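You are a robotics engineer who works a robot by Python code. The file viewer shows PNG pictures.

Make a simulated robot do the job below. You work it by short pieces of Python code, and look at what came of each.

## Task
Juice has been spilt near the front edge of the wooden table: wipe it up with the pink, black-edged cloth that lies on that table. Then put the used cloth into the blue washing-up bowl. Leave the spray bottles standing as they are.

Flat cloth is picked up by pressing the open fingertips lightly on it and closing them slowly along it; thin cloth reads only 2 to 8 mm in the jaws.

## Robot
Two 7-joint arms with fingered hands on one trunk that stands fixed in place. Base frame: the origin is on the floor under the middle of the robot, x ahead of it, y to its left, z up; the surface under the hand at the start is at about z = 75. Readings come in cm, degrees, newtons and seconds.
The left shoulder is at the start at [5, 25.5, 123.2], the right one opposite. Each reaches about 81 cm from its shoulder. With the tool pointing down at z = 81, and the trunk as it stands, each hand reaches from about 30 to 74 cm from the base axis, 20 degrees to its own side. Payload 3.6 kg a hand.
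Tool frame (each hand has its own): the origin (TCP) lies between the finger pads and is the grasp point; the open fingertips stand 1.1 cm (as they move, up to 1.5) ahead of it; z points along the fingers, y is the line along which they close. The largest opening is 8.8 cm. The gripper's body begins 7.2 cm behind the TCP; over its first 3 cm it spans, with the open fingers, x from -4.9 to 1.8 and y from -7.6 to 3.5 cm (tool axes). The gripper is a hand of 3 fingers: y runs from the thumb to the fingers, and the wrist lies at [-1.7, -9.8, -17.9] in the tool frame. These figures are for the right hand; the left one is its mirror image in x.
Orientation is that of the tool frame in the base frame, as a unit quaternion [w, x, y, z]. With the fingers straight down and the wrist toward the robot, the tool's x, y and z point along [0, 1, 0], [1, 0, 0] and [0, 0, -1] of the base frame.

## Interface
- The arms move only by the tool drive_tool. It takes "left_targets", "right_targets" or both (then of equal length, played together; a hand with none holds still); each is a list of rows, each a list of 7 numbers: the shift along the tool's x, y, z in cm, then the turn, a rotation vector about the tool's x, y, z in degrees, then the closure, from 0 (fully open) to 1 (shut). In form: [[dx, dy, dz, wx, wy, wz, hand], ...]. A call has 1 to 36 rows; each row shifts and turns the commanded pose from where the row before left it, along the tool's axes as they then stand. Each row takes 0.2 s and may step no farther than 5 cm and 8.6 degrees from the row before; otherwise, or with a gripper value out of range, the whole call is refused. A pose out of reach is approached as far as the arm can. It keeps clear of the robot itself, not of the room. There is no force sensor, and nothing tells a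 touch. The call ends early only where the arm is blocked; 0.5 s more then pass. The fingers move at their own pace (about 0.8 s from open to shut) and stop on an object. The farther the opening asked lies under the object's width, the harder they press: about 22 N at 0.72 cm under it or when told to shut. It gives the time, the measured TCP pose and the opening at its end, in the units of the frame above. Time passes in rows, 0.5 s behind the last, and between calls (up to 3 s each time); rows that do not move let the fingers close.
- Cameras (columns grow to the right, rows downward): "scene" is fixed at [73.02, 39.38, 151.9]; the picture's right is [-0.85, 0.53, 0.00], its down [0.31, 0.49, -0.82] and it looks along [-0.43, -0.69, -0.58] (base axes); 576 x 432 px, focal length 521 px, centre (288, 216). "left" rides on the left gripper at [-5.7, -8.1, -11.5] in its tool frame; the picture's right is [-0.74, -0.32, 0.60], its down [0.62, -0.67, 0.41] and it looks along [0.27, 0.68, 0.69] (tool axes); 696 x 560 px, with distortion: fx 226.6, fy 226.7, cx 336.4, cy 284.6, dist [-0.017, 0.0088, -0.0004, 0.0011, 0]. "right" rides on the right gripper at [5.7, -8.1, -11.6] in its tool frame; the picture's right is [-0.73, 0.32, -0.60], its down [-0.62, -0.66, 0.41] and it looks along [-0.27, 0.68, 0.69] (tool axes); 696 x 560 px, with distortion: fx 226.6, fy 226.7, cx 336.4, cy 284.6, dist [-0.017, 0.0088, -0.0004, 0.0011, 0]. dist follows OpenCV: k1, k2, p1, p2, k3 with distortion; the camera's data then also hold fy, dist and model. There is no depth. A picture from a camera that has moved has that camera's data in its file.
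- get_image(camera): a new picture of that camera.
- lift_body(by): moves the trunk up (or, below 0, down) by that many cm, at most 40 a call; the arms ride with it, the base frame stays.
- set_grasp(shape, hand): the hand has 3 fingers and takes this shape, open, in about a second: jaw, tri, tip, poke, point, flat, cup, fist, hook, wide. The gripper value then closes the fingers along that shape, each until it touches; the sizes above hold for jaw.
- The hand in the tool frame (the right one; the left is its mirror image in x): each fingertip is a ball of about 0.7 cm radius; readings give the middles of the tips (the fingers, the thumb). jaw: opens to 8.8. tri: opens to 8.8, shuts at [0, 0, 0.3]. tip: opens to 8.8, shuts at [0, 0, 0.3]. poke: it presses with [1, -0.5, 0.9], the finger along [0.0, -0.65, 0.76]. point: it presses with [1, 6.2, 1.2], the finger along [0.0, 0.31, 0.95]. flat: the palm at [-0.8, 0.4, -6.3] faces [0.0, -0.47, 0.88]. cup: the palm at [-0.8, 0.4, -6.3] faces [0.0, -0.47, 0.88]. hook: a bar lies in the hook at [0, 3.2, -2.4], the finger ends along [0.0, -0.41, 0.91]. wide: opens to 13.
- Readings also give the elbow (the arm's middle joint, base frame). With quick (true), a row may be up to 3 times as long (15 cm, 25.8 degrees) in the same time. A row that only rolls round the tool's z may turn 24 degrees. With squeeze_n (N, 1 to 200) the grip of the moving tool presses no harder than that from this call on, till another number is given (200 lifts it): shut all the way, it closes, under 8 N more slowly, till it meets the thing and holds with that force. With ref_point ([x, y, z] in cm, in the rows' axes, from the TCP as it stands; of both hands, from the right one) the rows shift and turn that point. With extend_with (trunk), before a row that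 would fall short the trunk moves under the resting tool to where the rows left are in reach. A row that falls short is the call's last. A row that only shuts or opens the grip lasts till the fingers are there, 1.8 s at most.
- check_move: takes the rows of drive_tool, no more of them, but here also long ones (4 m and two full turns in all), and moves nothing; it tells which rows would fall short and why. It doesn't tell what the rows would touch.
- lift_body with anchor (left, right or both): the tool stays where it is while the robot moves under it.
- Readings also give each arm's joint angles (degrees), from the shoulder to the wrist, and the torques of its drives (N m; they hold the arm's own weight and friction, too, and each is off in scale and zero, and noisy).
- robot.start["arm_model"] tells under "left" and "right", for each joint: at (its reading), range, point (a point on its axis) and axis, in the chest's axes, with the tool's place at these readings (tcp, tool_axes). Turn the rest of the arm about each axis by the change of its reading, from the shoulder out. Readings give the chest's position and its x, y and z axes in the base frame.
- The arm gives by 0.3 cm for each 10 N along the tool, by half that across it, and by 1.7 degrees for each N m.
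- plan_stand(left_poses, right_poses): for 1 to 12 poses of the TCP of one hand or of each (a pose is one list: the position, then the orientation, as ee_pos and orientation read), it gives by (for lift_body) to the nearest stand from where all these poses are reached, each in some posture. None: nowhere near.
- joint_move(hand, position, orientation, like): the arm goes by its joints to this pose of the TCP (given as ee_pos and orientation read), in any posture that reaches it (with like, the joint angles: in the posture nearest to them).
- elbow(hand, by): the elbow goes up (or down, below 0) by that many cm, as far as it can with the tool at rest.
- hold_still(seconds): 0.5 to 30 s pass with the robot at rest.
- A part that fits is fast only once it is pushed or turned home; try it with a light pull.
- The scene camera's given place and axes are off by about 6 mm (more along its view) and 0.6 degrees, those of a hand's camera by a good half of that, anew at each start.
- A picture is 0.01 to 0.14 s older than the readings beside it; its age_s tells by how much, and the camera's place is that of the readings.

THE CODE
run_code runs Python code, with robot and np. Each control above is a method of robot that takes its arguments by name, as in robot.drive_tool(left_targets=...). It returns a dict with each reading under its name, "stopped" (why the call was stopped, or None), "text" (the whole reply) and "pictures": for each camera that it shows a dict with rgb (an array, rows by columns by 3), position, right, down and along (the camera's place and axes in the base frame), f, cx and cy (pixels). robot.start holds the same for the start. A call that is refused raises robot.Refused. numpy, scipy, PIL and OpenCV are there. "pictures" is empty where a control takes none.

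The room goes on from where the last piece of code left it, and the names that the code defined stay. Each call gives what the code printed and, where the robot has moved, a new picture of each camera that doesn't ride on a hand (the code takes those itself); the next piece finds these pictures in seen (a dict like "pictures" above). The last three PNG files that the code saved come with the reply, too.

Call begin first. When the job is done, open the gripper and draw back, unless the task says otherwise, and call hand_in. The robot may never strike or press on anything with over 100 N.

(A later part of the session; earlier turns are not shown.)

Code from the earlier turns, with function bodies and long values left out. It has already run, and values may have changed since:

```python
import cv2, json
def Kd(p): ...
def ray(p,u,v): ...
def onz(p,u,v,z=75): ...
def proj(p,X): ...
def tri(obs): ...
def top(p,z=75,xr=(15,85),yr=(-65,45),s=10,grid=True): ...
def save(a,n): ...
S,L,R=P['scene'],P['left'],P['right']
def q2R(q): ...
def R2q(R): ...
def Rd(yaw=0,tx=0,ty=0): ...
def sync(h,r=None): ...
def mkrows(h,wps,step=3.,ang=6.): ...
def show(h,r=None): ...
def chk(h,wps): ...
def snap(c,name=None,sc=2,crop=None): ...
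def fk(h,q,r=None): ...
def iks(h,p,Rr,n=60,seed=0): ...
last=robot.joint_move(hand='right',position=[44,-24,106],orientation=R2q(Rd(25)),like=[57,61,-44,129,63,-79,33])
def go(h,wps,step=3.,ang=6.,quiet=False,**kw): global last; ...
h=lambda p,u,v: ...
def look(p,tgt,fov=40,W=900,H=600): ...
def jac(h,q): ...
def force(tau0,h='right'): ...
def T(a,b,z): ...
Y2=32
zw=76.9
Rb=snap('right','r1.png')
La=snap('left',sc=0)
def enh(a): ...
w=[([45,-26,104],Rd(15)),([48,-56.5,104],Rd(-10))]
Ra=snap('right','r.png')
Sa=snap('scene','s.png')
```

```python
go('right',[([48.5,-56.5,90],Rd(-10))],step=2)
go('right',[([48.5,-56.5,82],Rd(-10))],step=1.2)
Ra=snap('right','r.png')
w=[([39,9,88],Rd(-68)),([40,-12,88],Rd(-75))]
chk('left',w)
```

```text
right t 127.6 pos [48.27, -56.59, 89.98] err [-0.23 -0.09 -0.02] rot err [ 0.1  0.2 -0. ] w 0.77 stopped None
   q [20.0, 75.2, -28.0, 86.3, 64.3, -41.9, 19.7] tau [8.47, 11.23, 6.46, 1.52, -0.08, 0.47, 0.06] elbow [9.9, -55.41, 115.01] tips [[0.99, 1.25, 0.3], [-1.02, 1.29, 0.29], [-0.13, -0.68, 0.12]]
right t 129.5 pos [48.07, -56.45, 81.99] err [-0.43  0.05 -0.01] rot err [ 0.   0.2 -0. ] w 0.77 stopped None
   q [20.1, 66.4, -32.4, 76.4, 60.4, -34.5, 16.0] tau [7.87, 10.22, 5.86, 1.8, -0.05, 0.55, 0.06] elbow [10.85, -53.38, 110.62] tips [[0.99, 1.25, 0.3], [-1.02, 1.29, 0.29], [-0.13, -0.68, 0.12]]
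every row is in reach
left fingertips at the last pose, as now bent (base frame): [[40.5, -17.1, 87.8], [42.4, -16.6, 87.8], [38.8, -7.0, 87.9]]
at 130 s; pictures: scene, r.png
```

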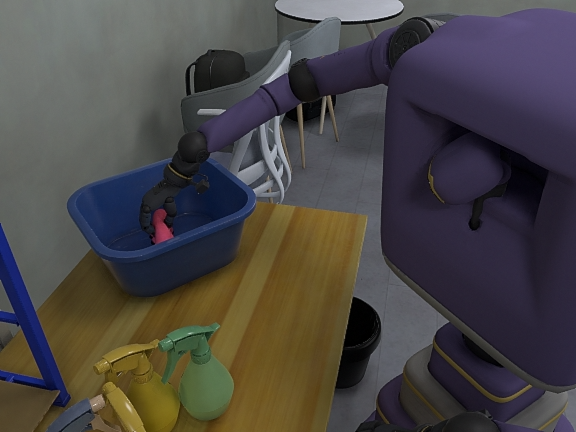

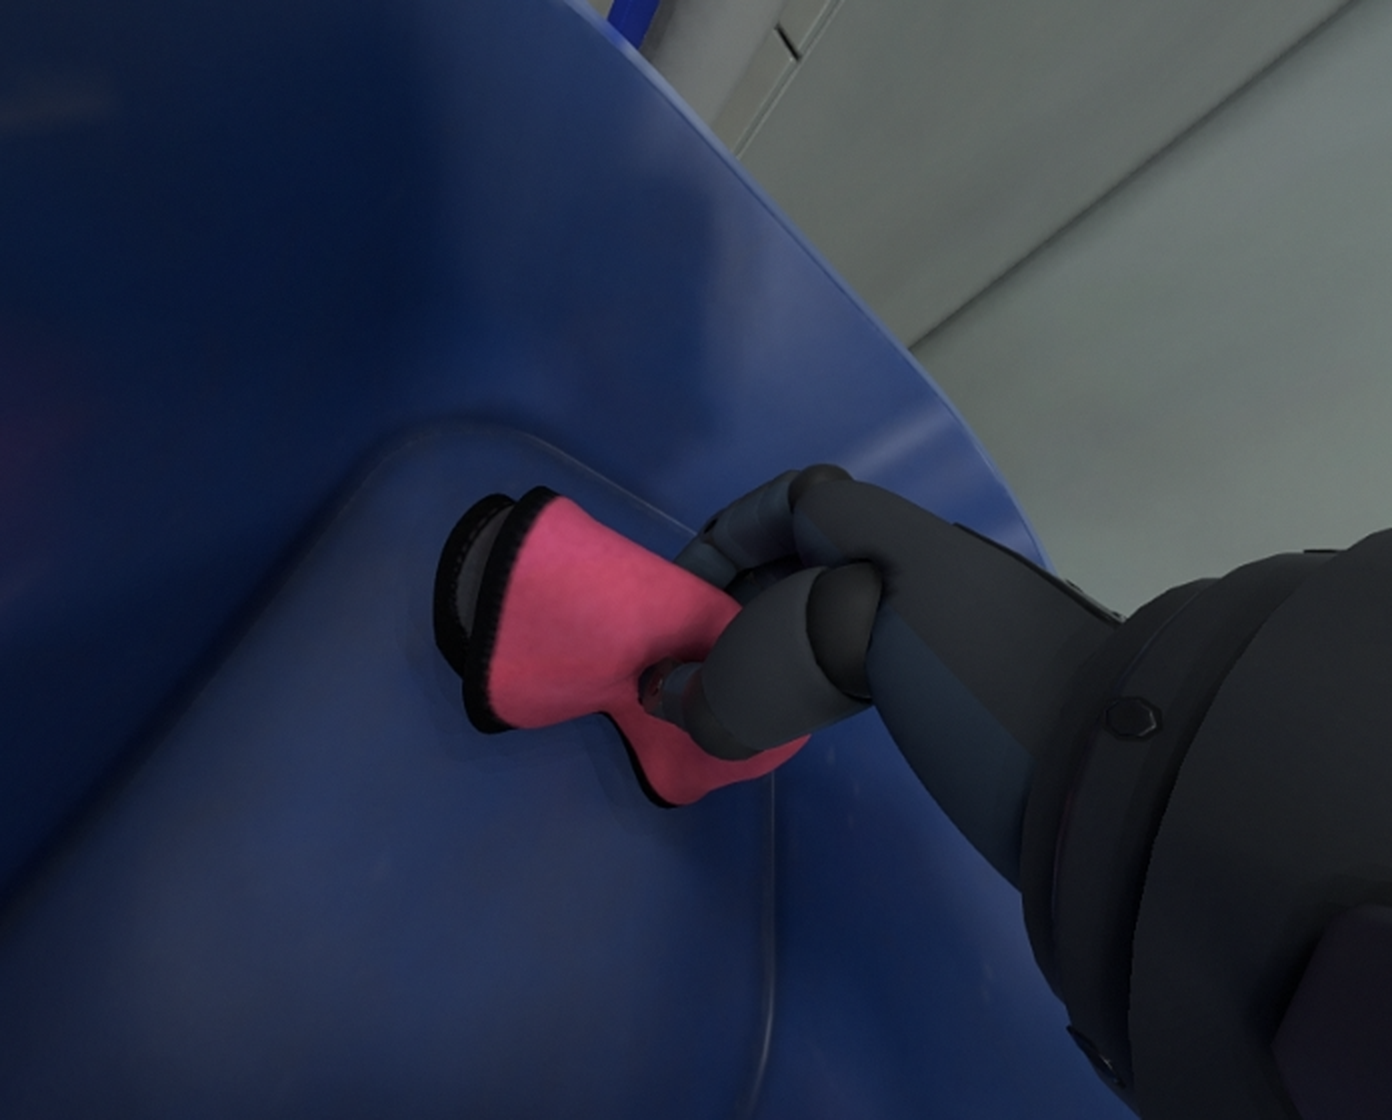

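```python
w=[([39,10,86],Rd(-68)),([39,-11,84],Rd(-80))]
chk('left',w)
go('left',w,step=2.5)
La=snap('left','l.png')
save(enh(top(La,74.8,(12,48),(-46,-10),25,False)),'t.png')
```

```text
every row is in reach
left fingertips at the last pose, as now bent (base frame): [[39.0, -16.1, 83.7], [41.0, -15.8, 83.7], [38.2, -5.9, 83.9]]
left t 132.9 pos [39.17, -11.03, 84.05] err [ 0.17 -0.03  0.05] rot err [ 0.2  0.2 -0.1] w 8.77 stopped None
   q [49.0, 5.8, -72.9, 86.6, 49.6, -58.9, -9.9] tau [14.6, -6.39, 4.72, 2.78, 0.03, 0.59, 0.08] elbow [27.43, 25.87, 101.5] tips [[-0.99, 5.09, 0.32], [0.97, 5.07, 0.32], [-0.03, -5.14, 0.05]]
at 133 s; pictures: scene, l.png, t.png
```

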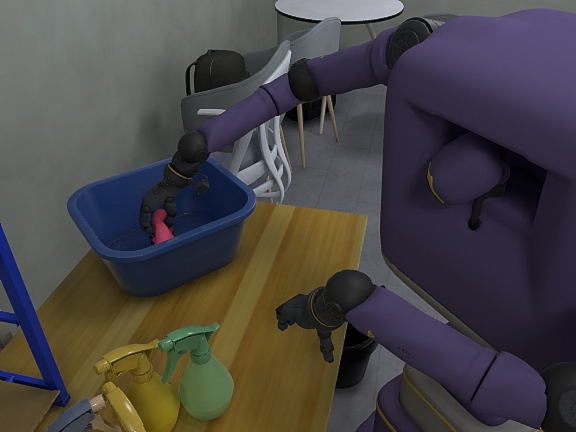

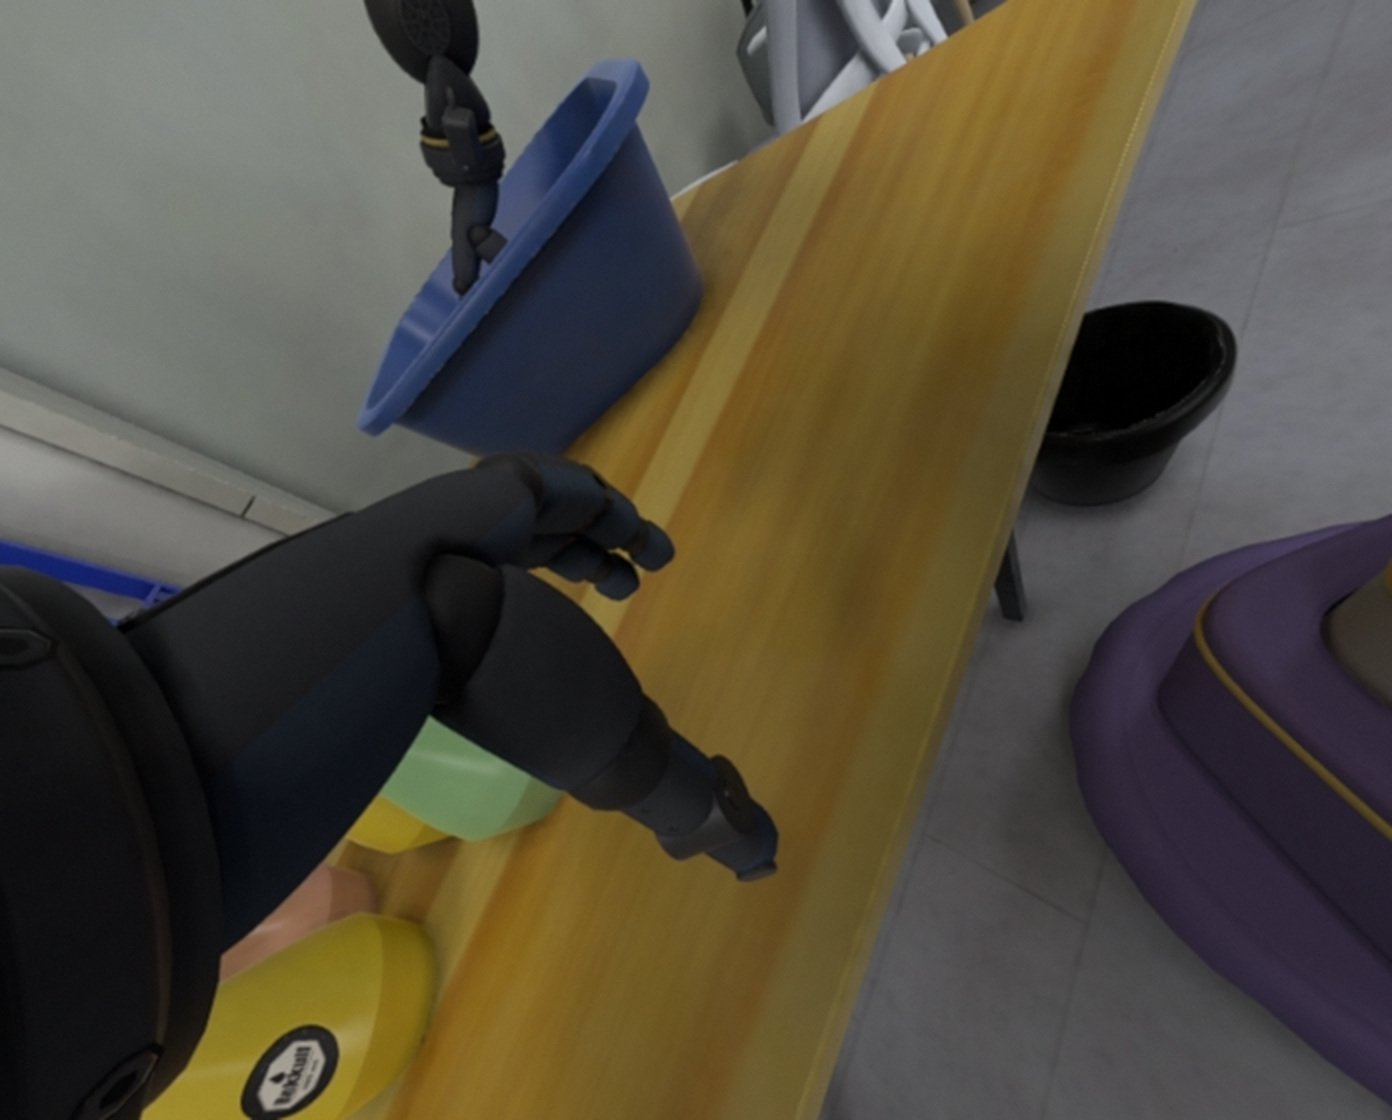

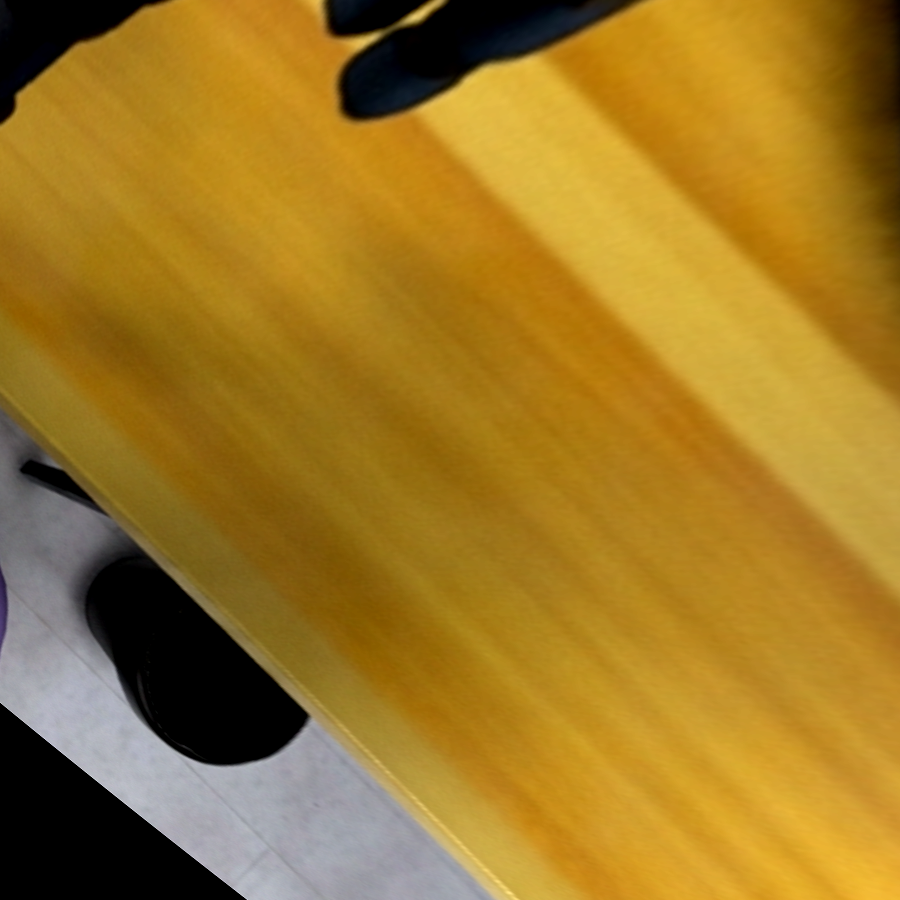

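```python
go('left',[([40,5,92],Rd(-70)),([44,22,102],Rd(-60))],step=3)
go('right',[([48.5,-56.5,79.8],Rd(-10))],step=.6)
go('right',[(None,None,.5,2),(None,None,0.,2),(None,None,0.,2)])
go('right',[([48.5,-56.5,92],Rd(-10))],step=1.5)
Ra=snap('right','r.png')
```

```text
left t 135.9 pos [43.99, 22.2, 102.06] err [-0.01  0.2   0.06] rot err [-0.3 -0.1  0.1] w 8.77 stopped None
   q [53.9, 58.7, -46.4, 118.0, 82.3, -68.7, -11.0] tau [12.71, 5.45, 5.4, 0.83, 0.05, 0.42, 0.05] elbow [20.01, 51.1, 113.04] tips [[-0.99, 5.09, 0.32], [0.97, 5.07, 0.32], [-0.03, -5.14, 0.05]]
right t 137.1 pos [48.15, -56.44, 79.82] err [-0.35  0.06  0.02] rot err [ 0.2  0.1 -0. ] w 0.77 stopped None
   q [20.5, 63.6, -33.2, 72.5, 60.5, -32.6, 13.4] tau [8.41, 9.68, 5.41, 1.64, -0.02, 0.57, 0.06] elbow [11.25, -52.74, 109.2] tips [[0.99, 1.25, 0.3], [-1.02, 1.29, 0.29], [-0.13, -0.68, 0.12]]
right t 144.7 pos [48.16, -56.43, 79.82] err [-0.34  0.07  0.02] rot err [0.2 0.1 0.1] w 8.29 stopped None
   q [20.5, 63.6, -33.1, 72.5, 60.3, -32.6, 13.6] tau [8.38, 10.11, 5.42, 1.77, 0.05, 0.48, 0.0] elbow [11.25, -52.74, 109.2] tips [[0.97, 5.14, 0.4], [-1.07, 5.14, 0.43], [0.03, -5.12, 0.13]]
right t 146.9 pos [48.23, -56.44, 92.2] err [-0.27  0.06  0.2 ] rot err [0.2 0.1 0.1] w 8.29 stopped None
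   q [21.2, 77.5, -27.8, 88.2, 65.9, -43.6, 20.4] tau [8.45, 10.3, 6.48, 0.81, 0.02, 0.39, -0.05] elbow [9.66, -55.87, 116.11] tips [[0.97, 5.14, 0.4], [-1.07, 5.14, 0.43], [0.03, -5.12, 0.13]]
at 147 s; pictures: scene, r.png
```

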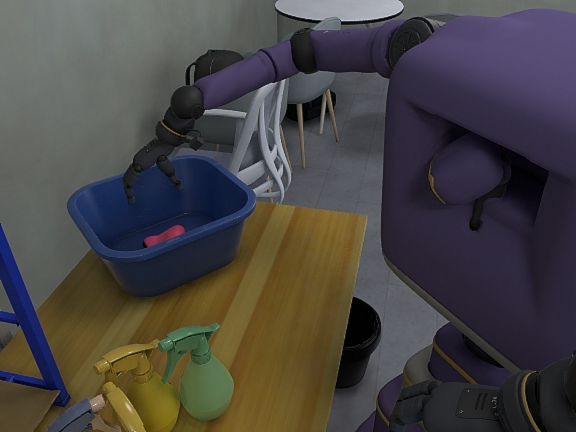

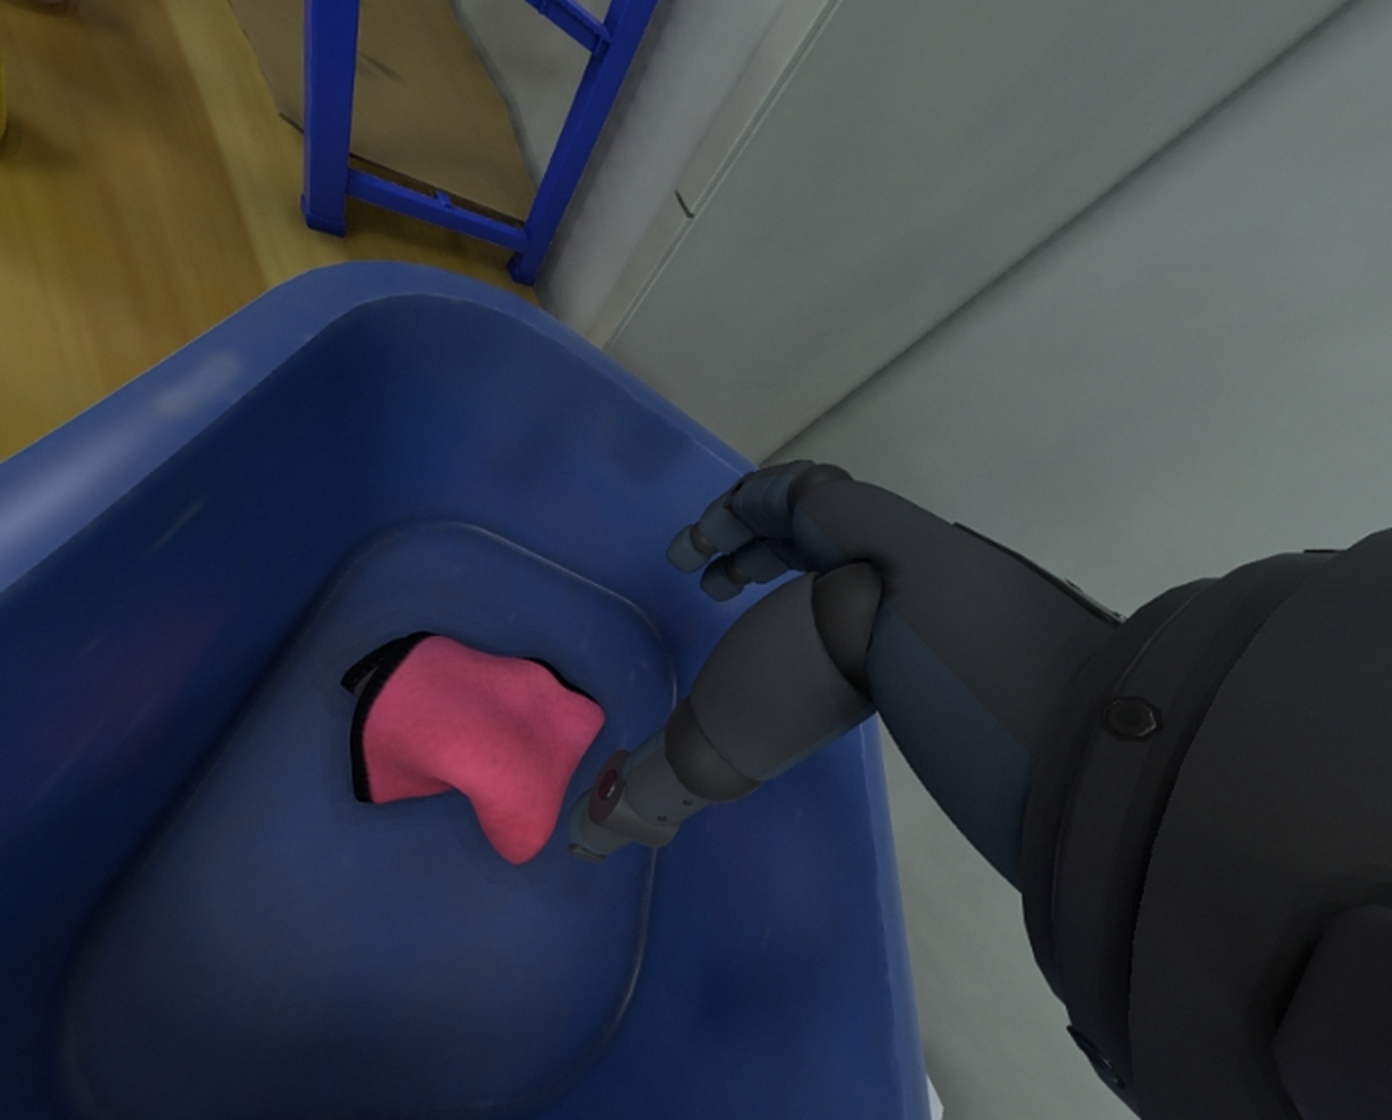

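```python
w=[([47,-55,105],Rd(-10)),([37,-43.5,116.5],Rd(0))]
chk('right',w)
go('right',w,step=2.5)
Ra=snap('right','r.png'); Sa=snap('scene',sc=0)
save(cv2.resize(np.hstack([S['rgb'],Sa['rgb']]),None,fx=1.4,fy=1.4,interpolation=cv2.INTER_CUBIC),'s.png')
```

```text
every row is in reach
right fingertips at the last pose, as now bent (base frame): [[41.8, -42.5, 116.2], [41.8, -44.5, 116.2], [31.5, -43.5, 116.5]]
right t 150.3 pos [36.7, -43.71, 116.62] err [-0.3  -0.21  0.12] rot err [-0.2  0.   0.2] w 8.29 stopped None
   q [40.7, 118.7, -27.5, 128.5, 98.4, -51.3, 28.7] tau [3.04, 6.51, 5.25, -2.55, 0.01, 0.41, -0.05] elbow [-1.37, -53.57, 135.83] tips [[0.97, 5.14, 0.4], [-1.07, 5.14, 0.43], [0.03, -5.12, 0.13]]
at 150 s; pictures: scene, r.png, s.png
```

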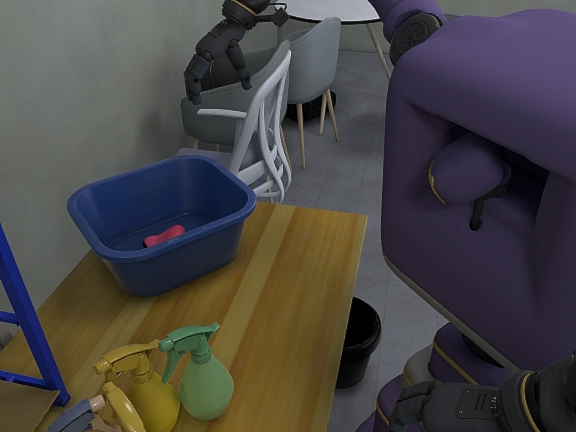

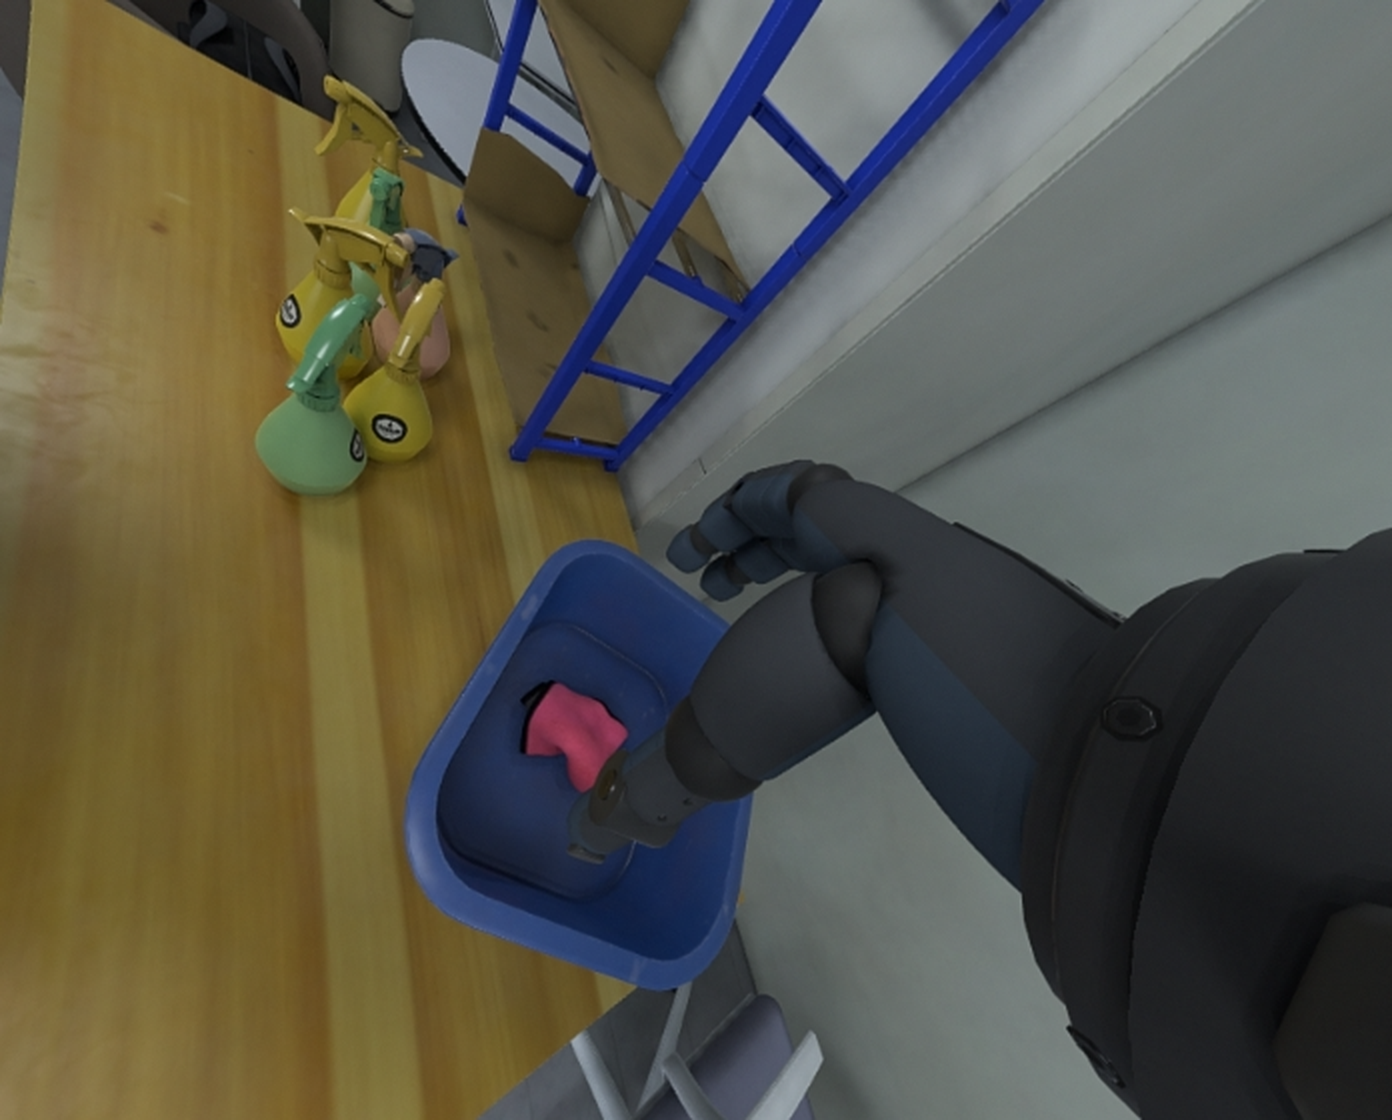

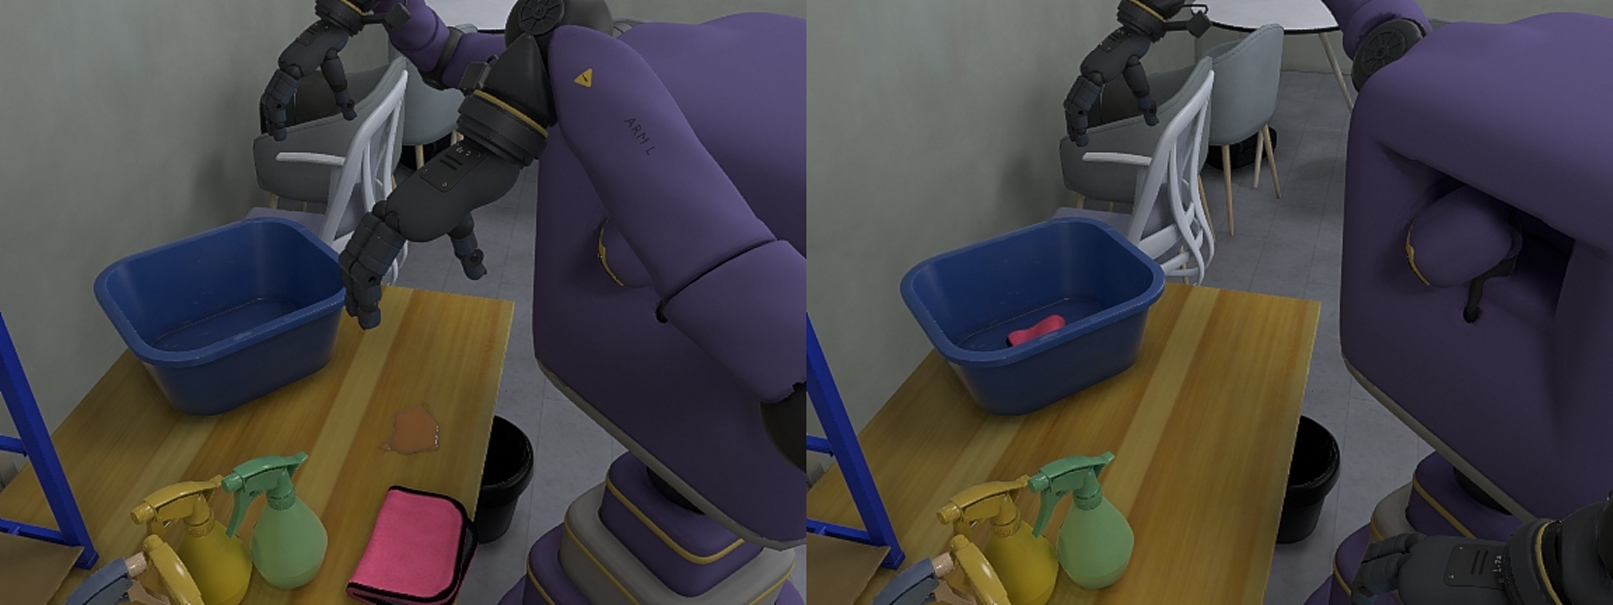

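Request:
hand_in()

```text
Handed in.
```

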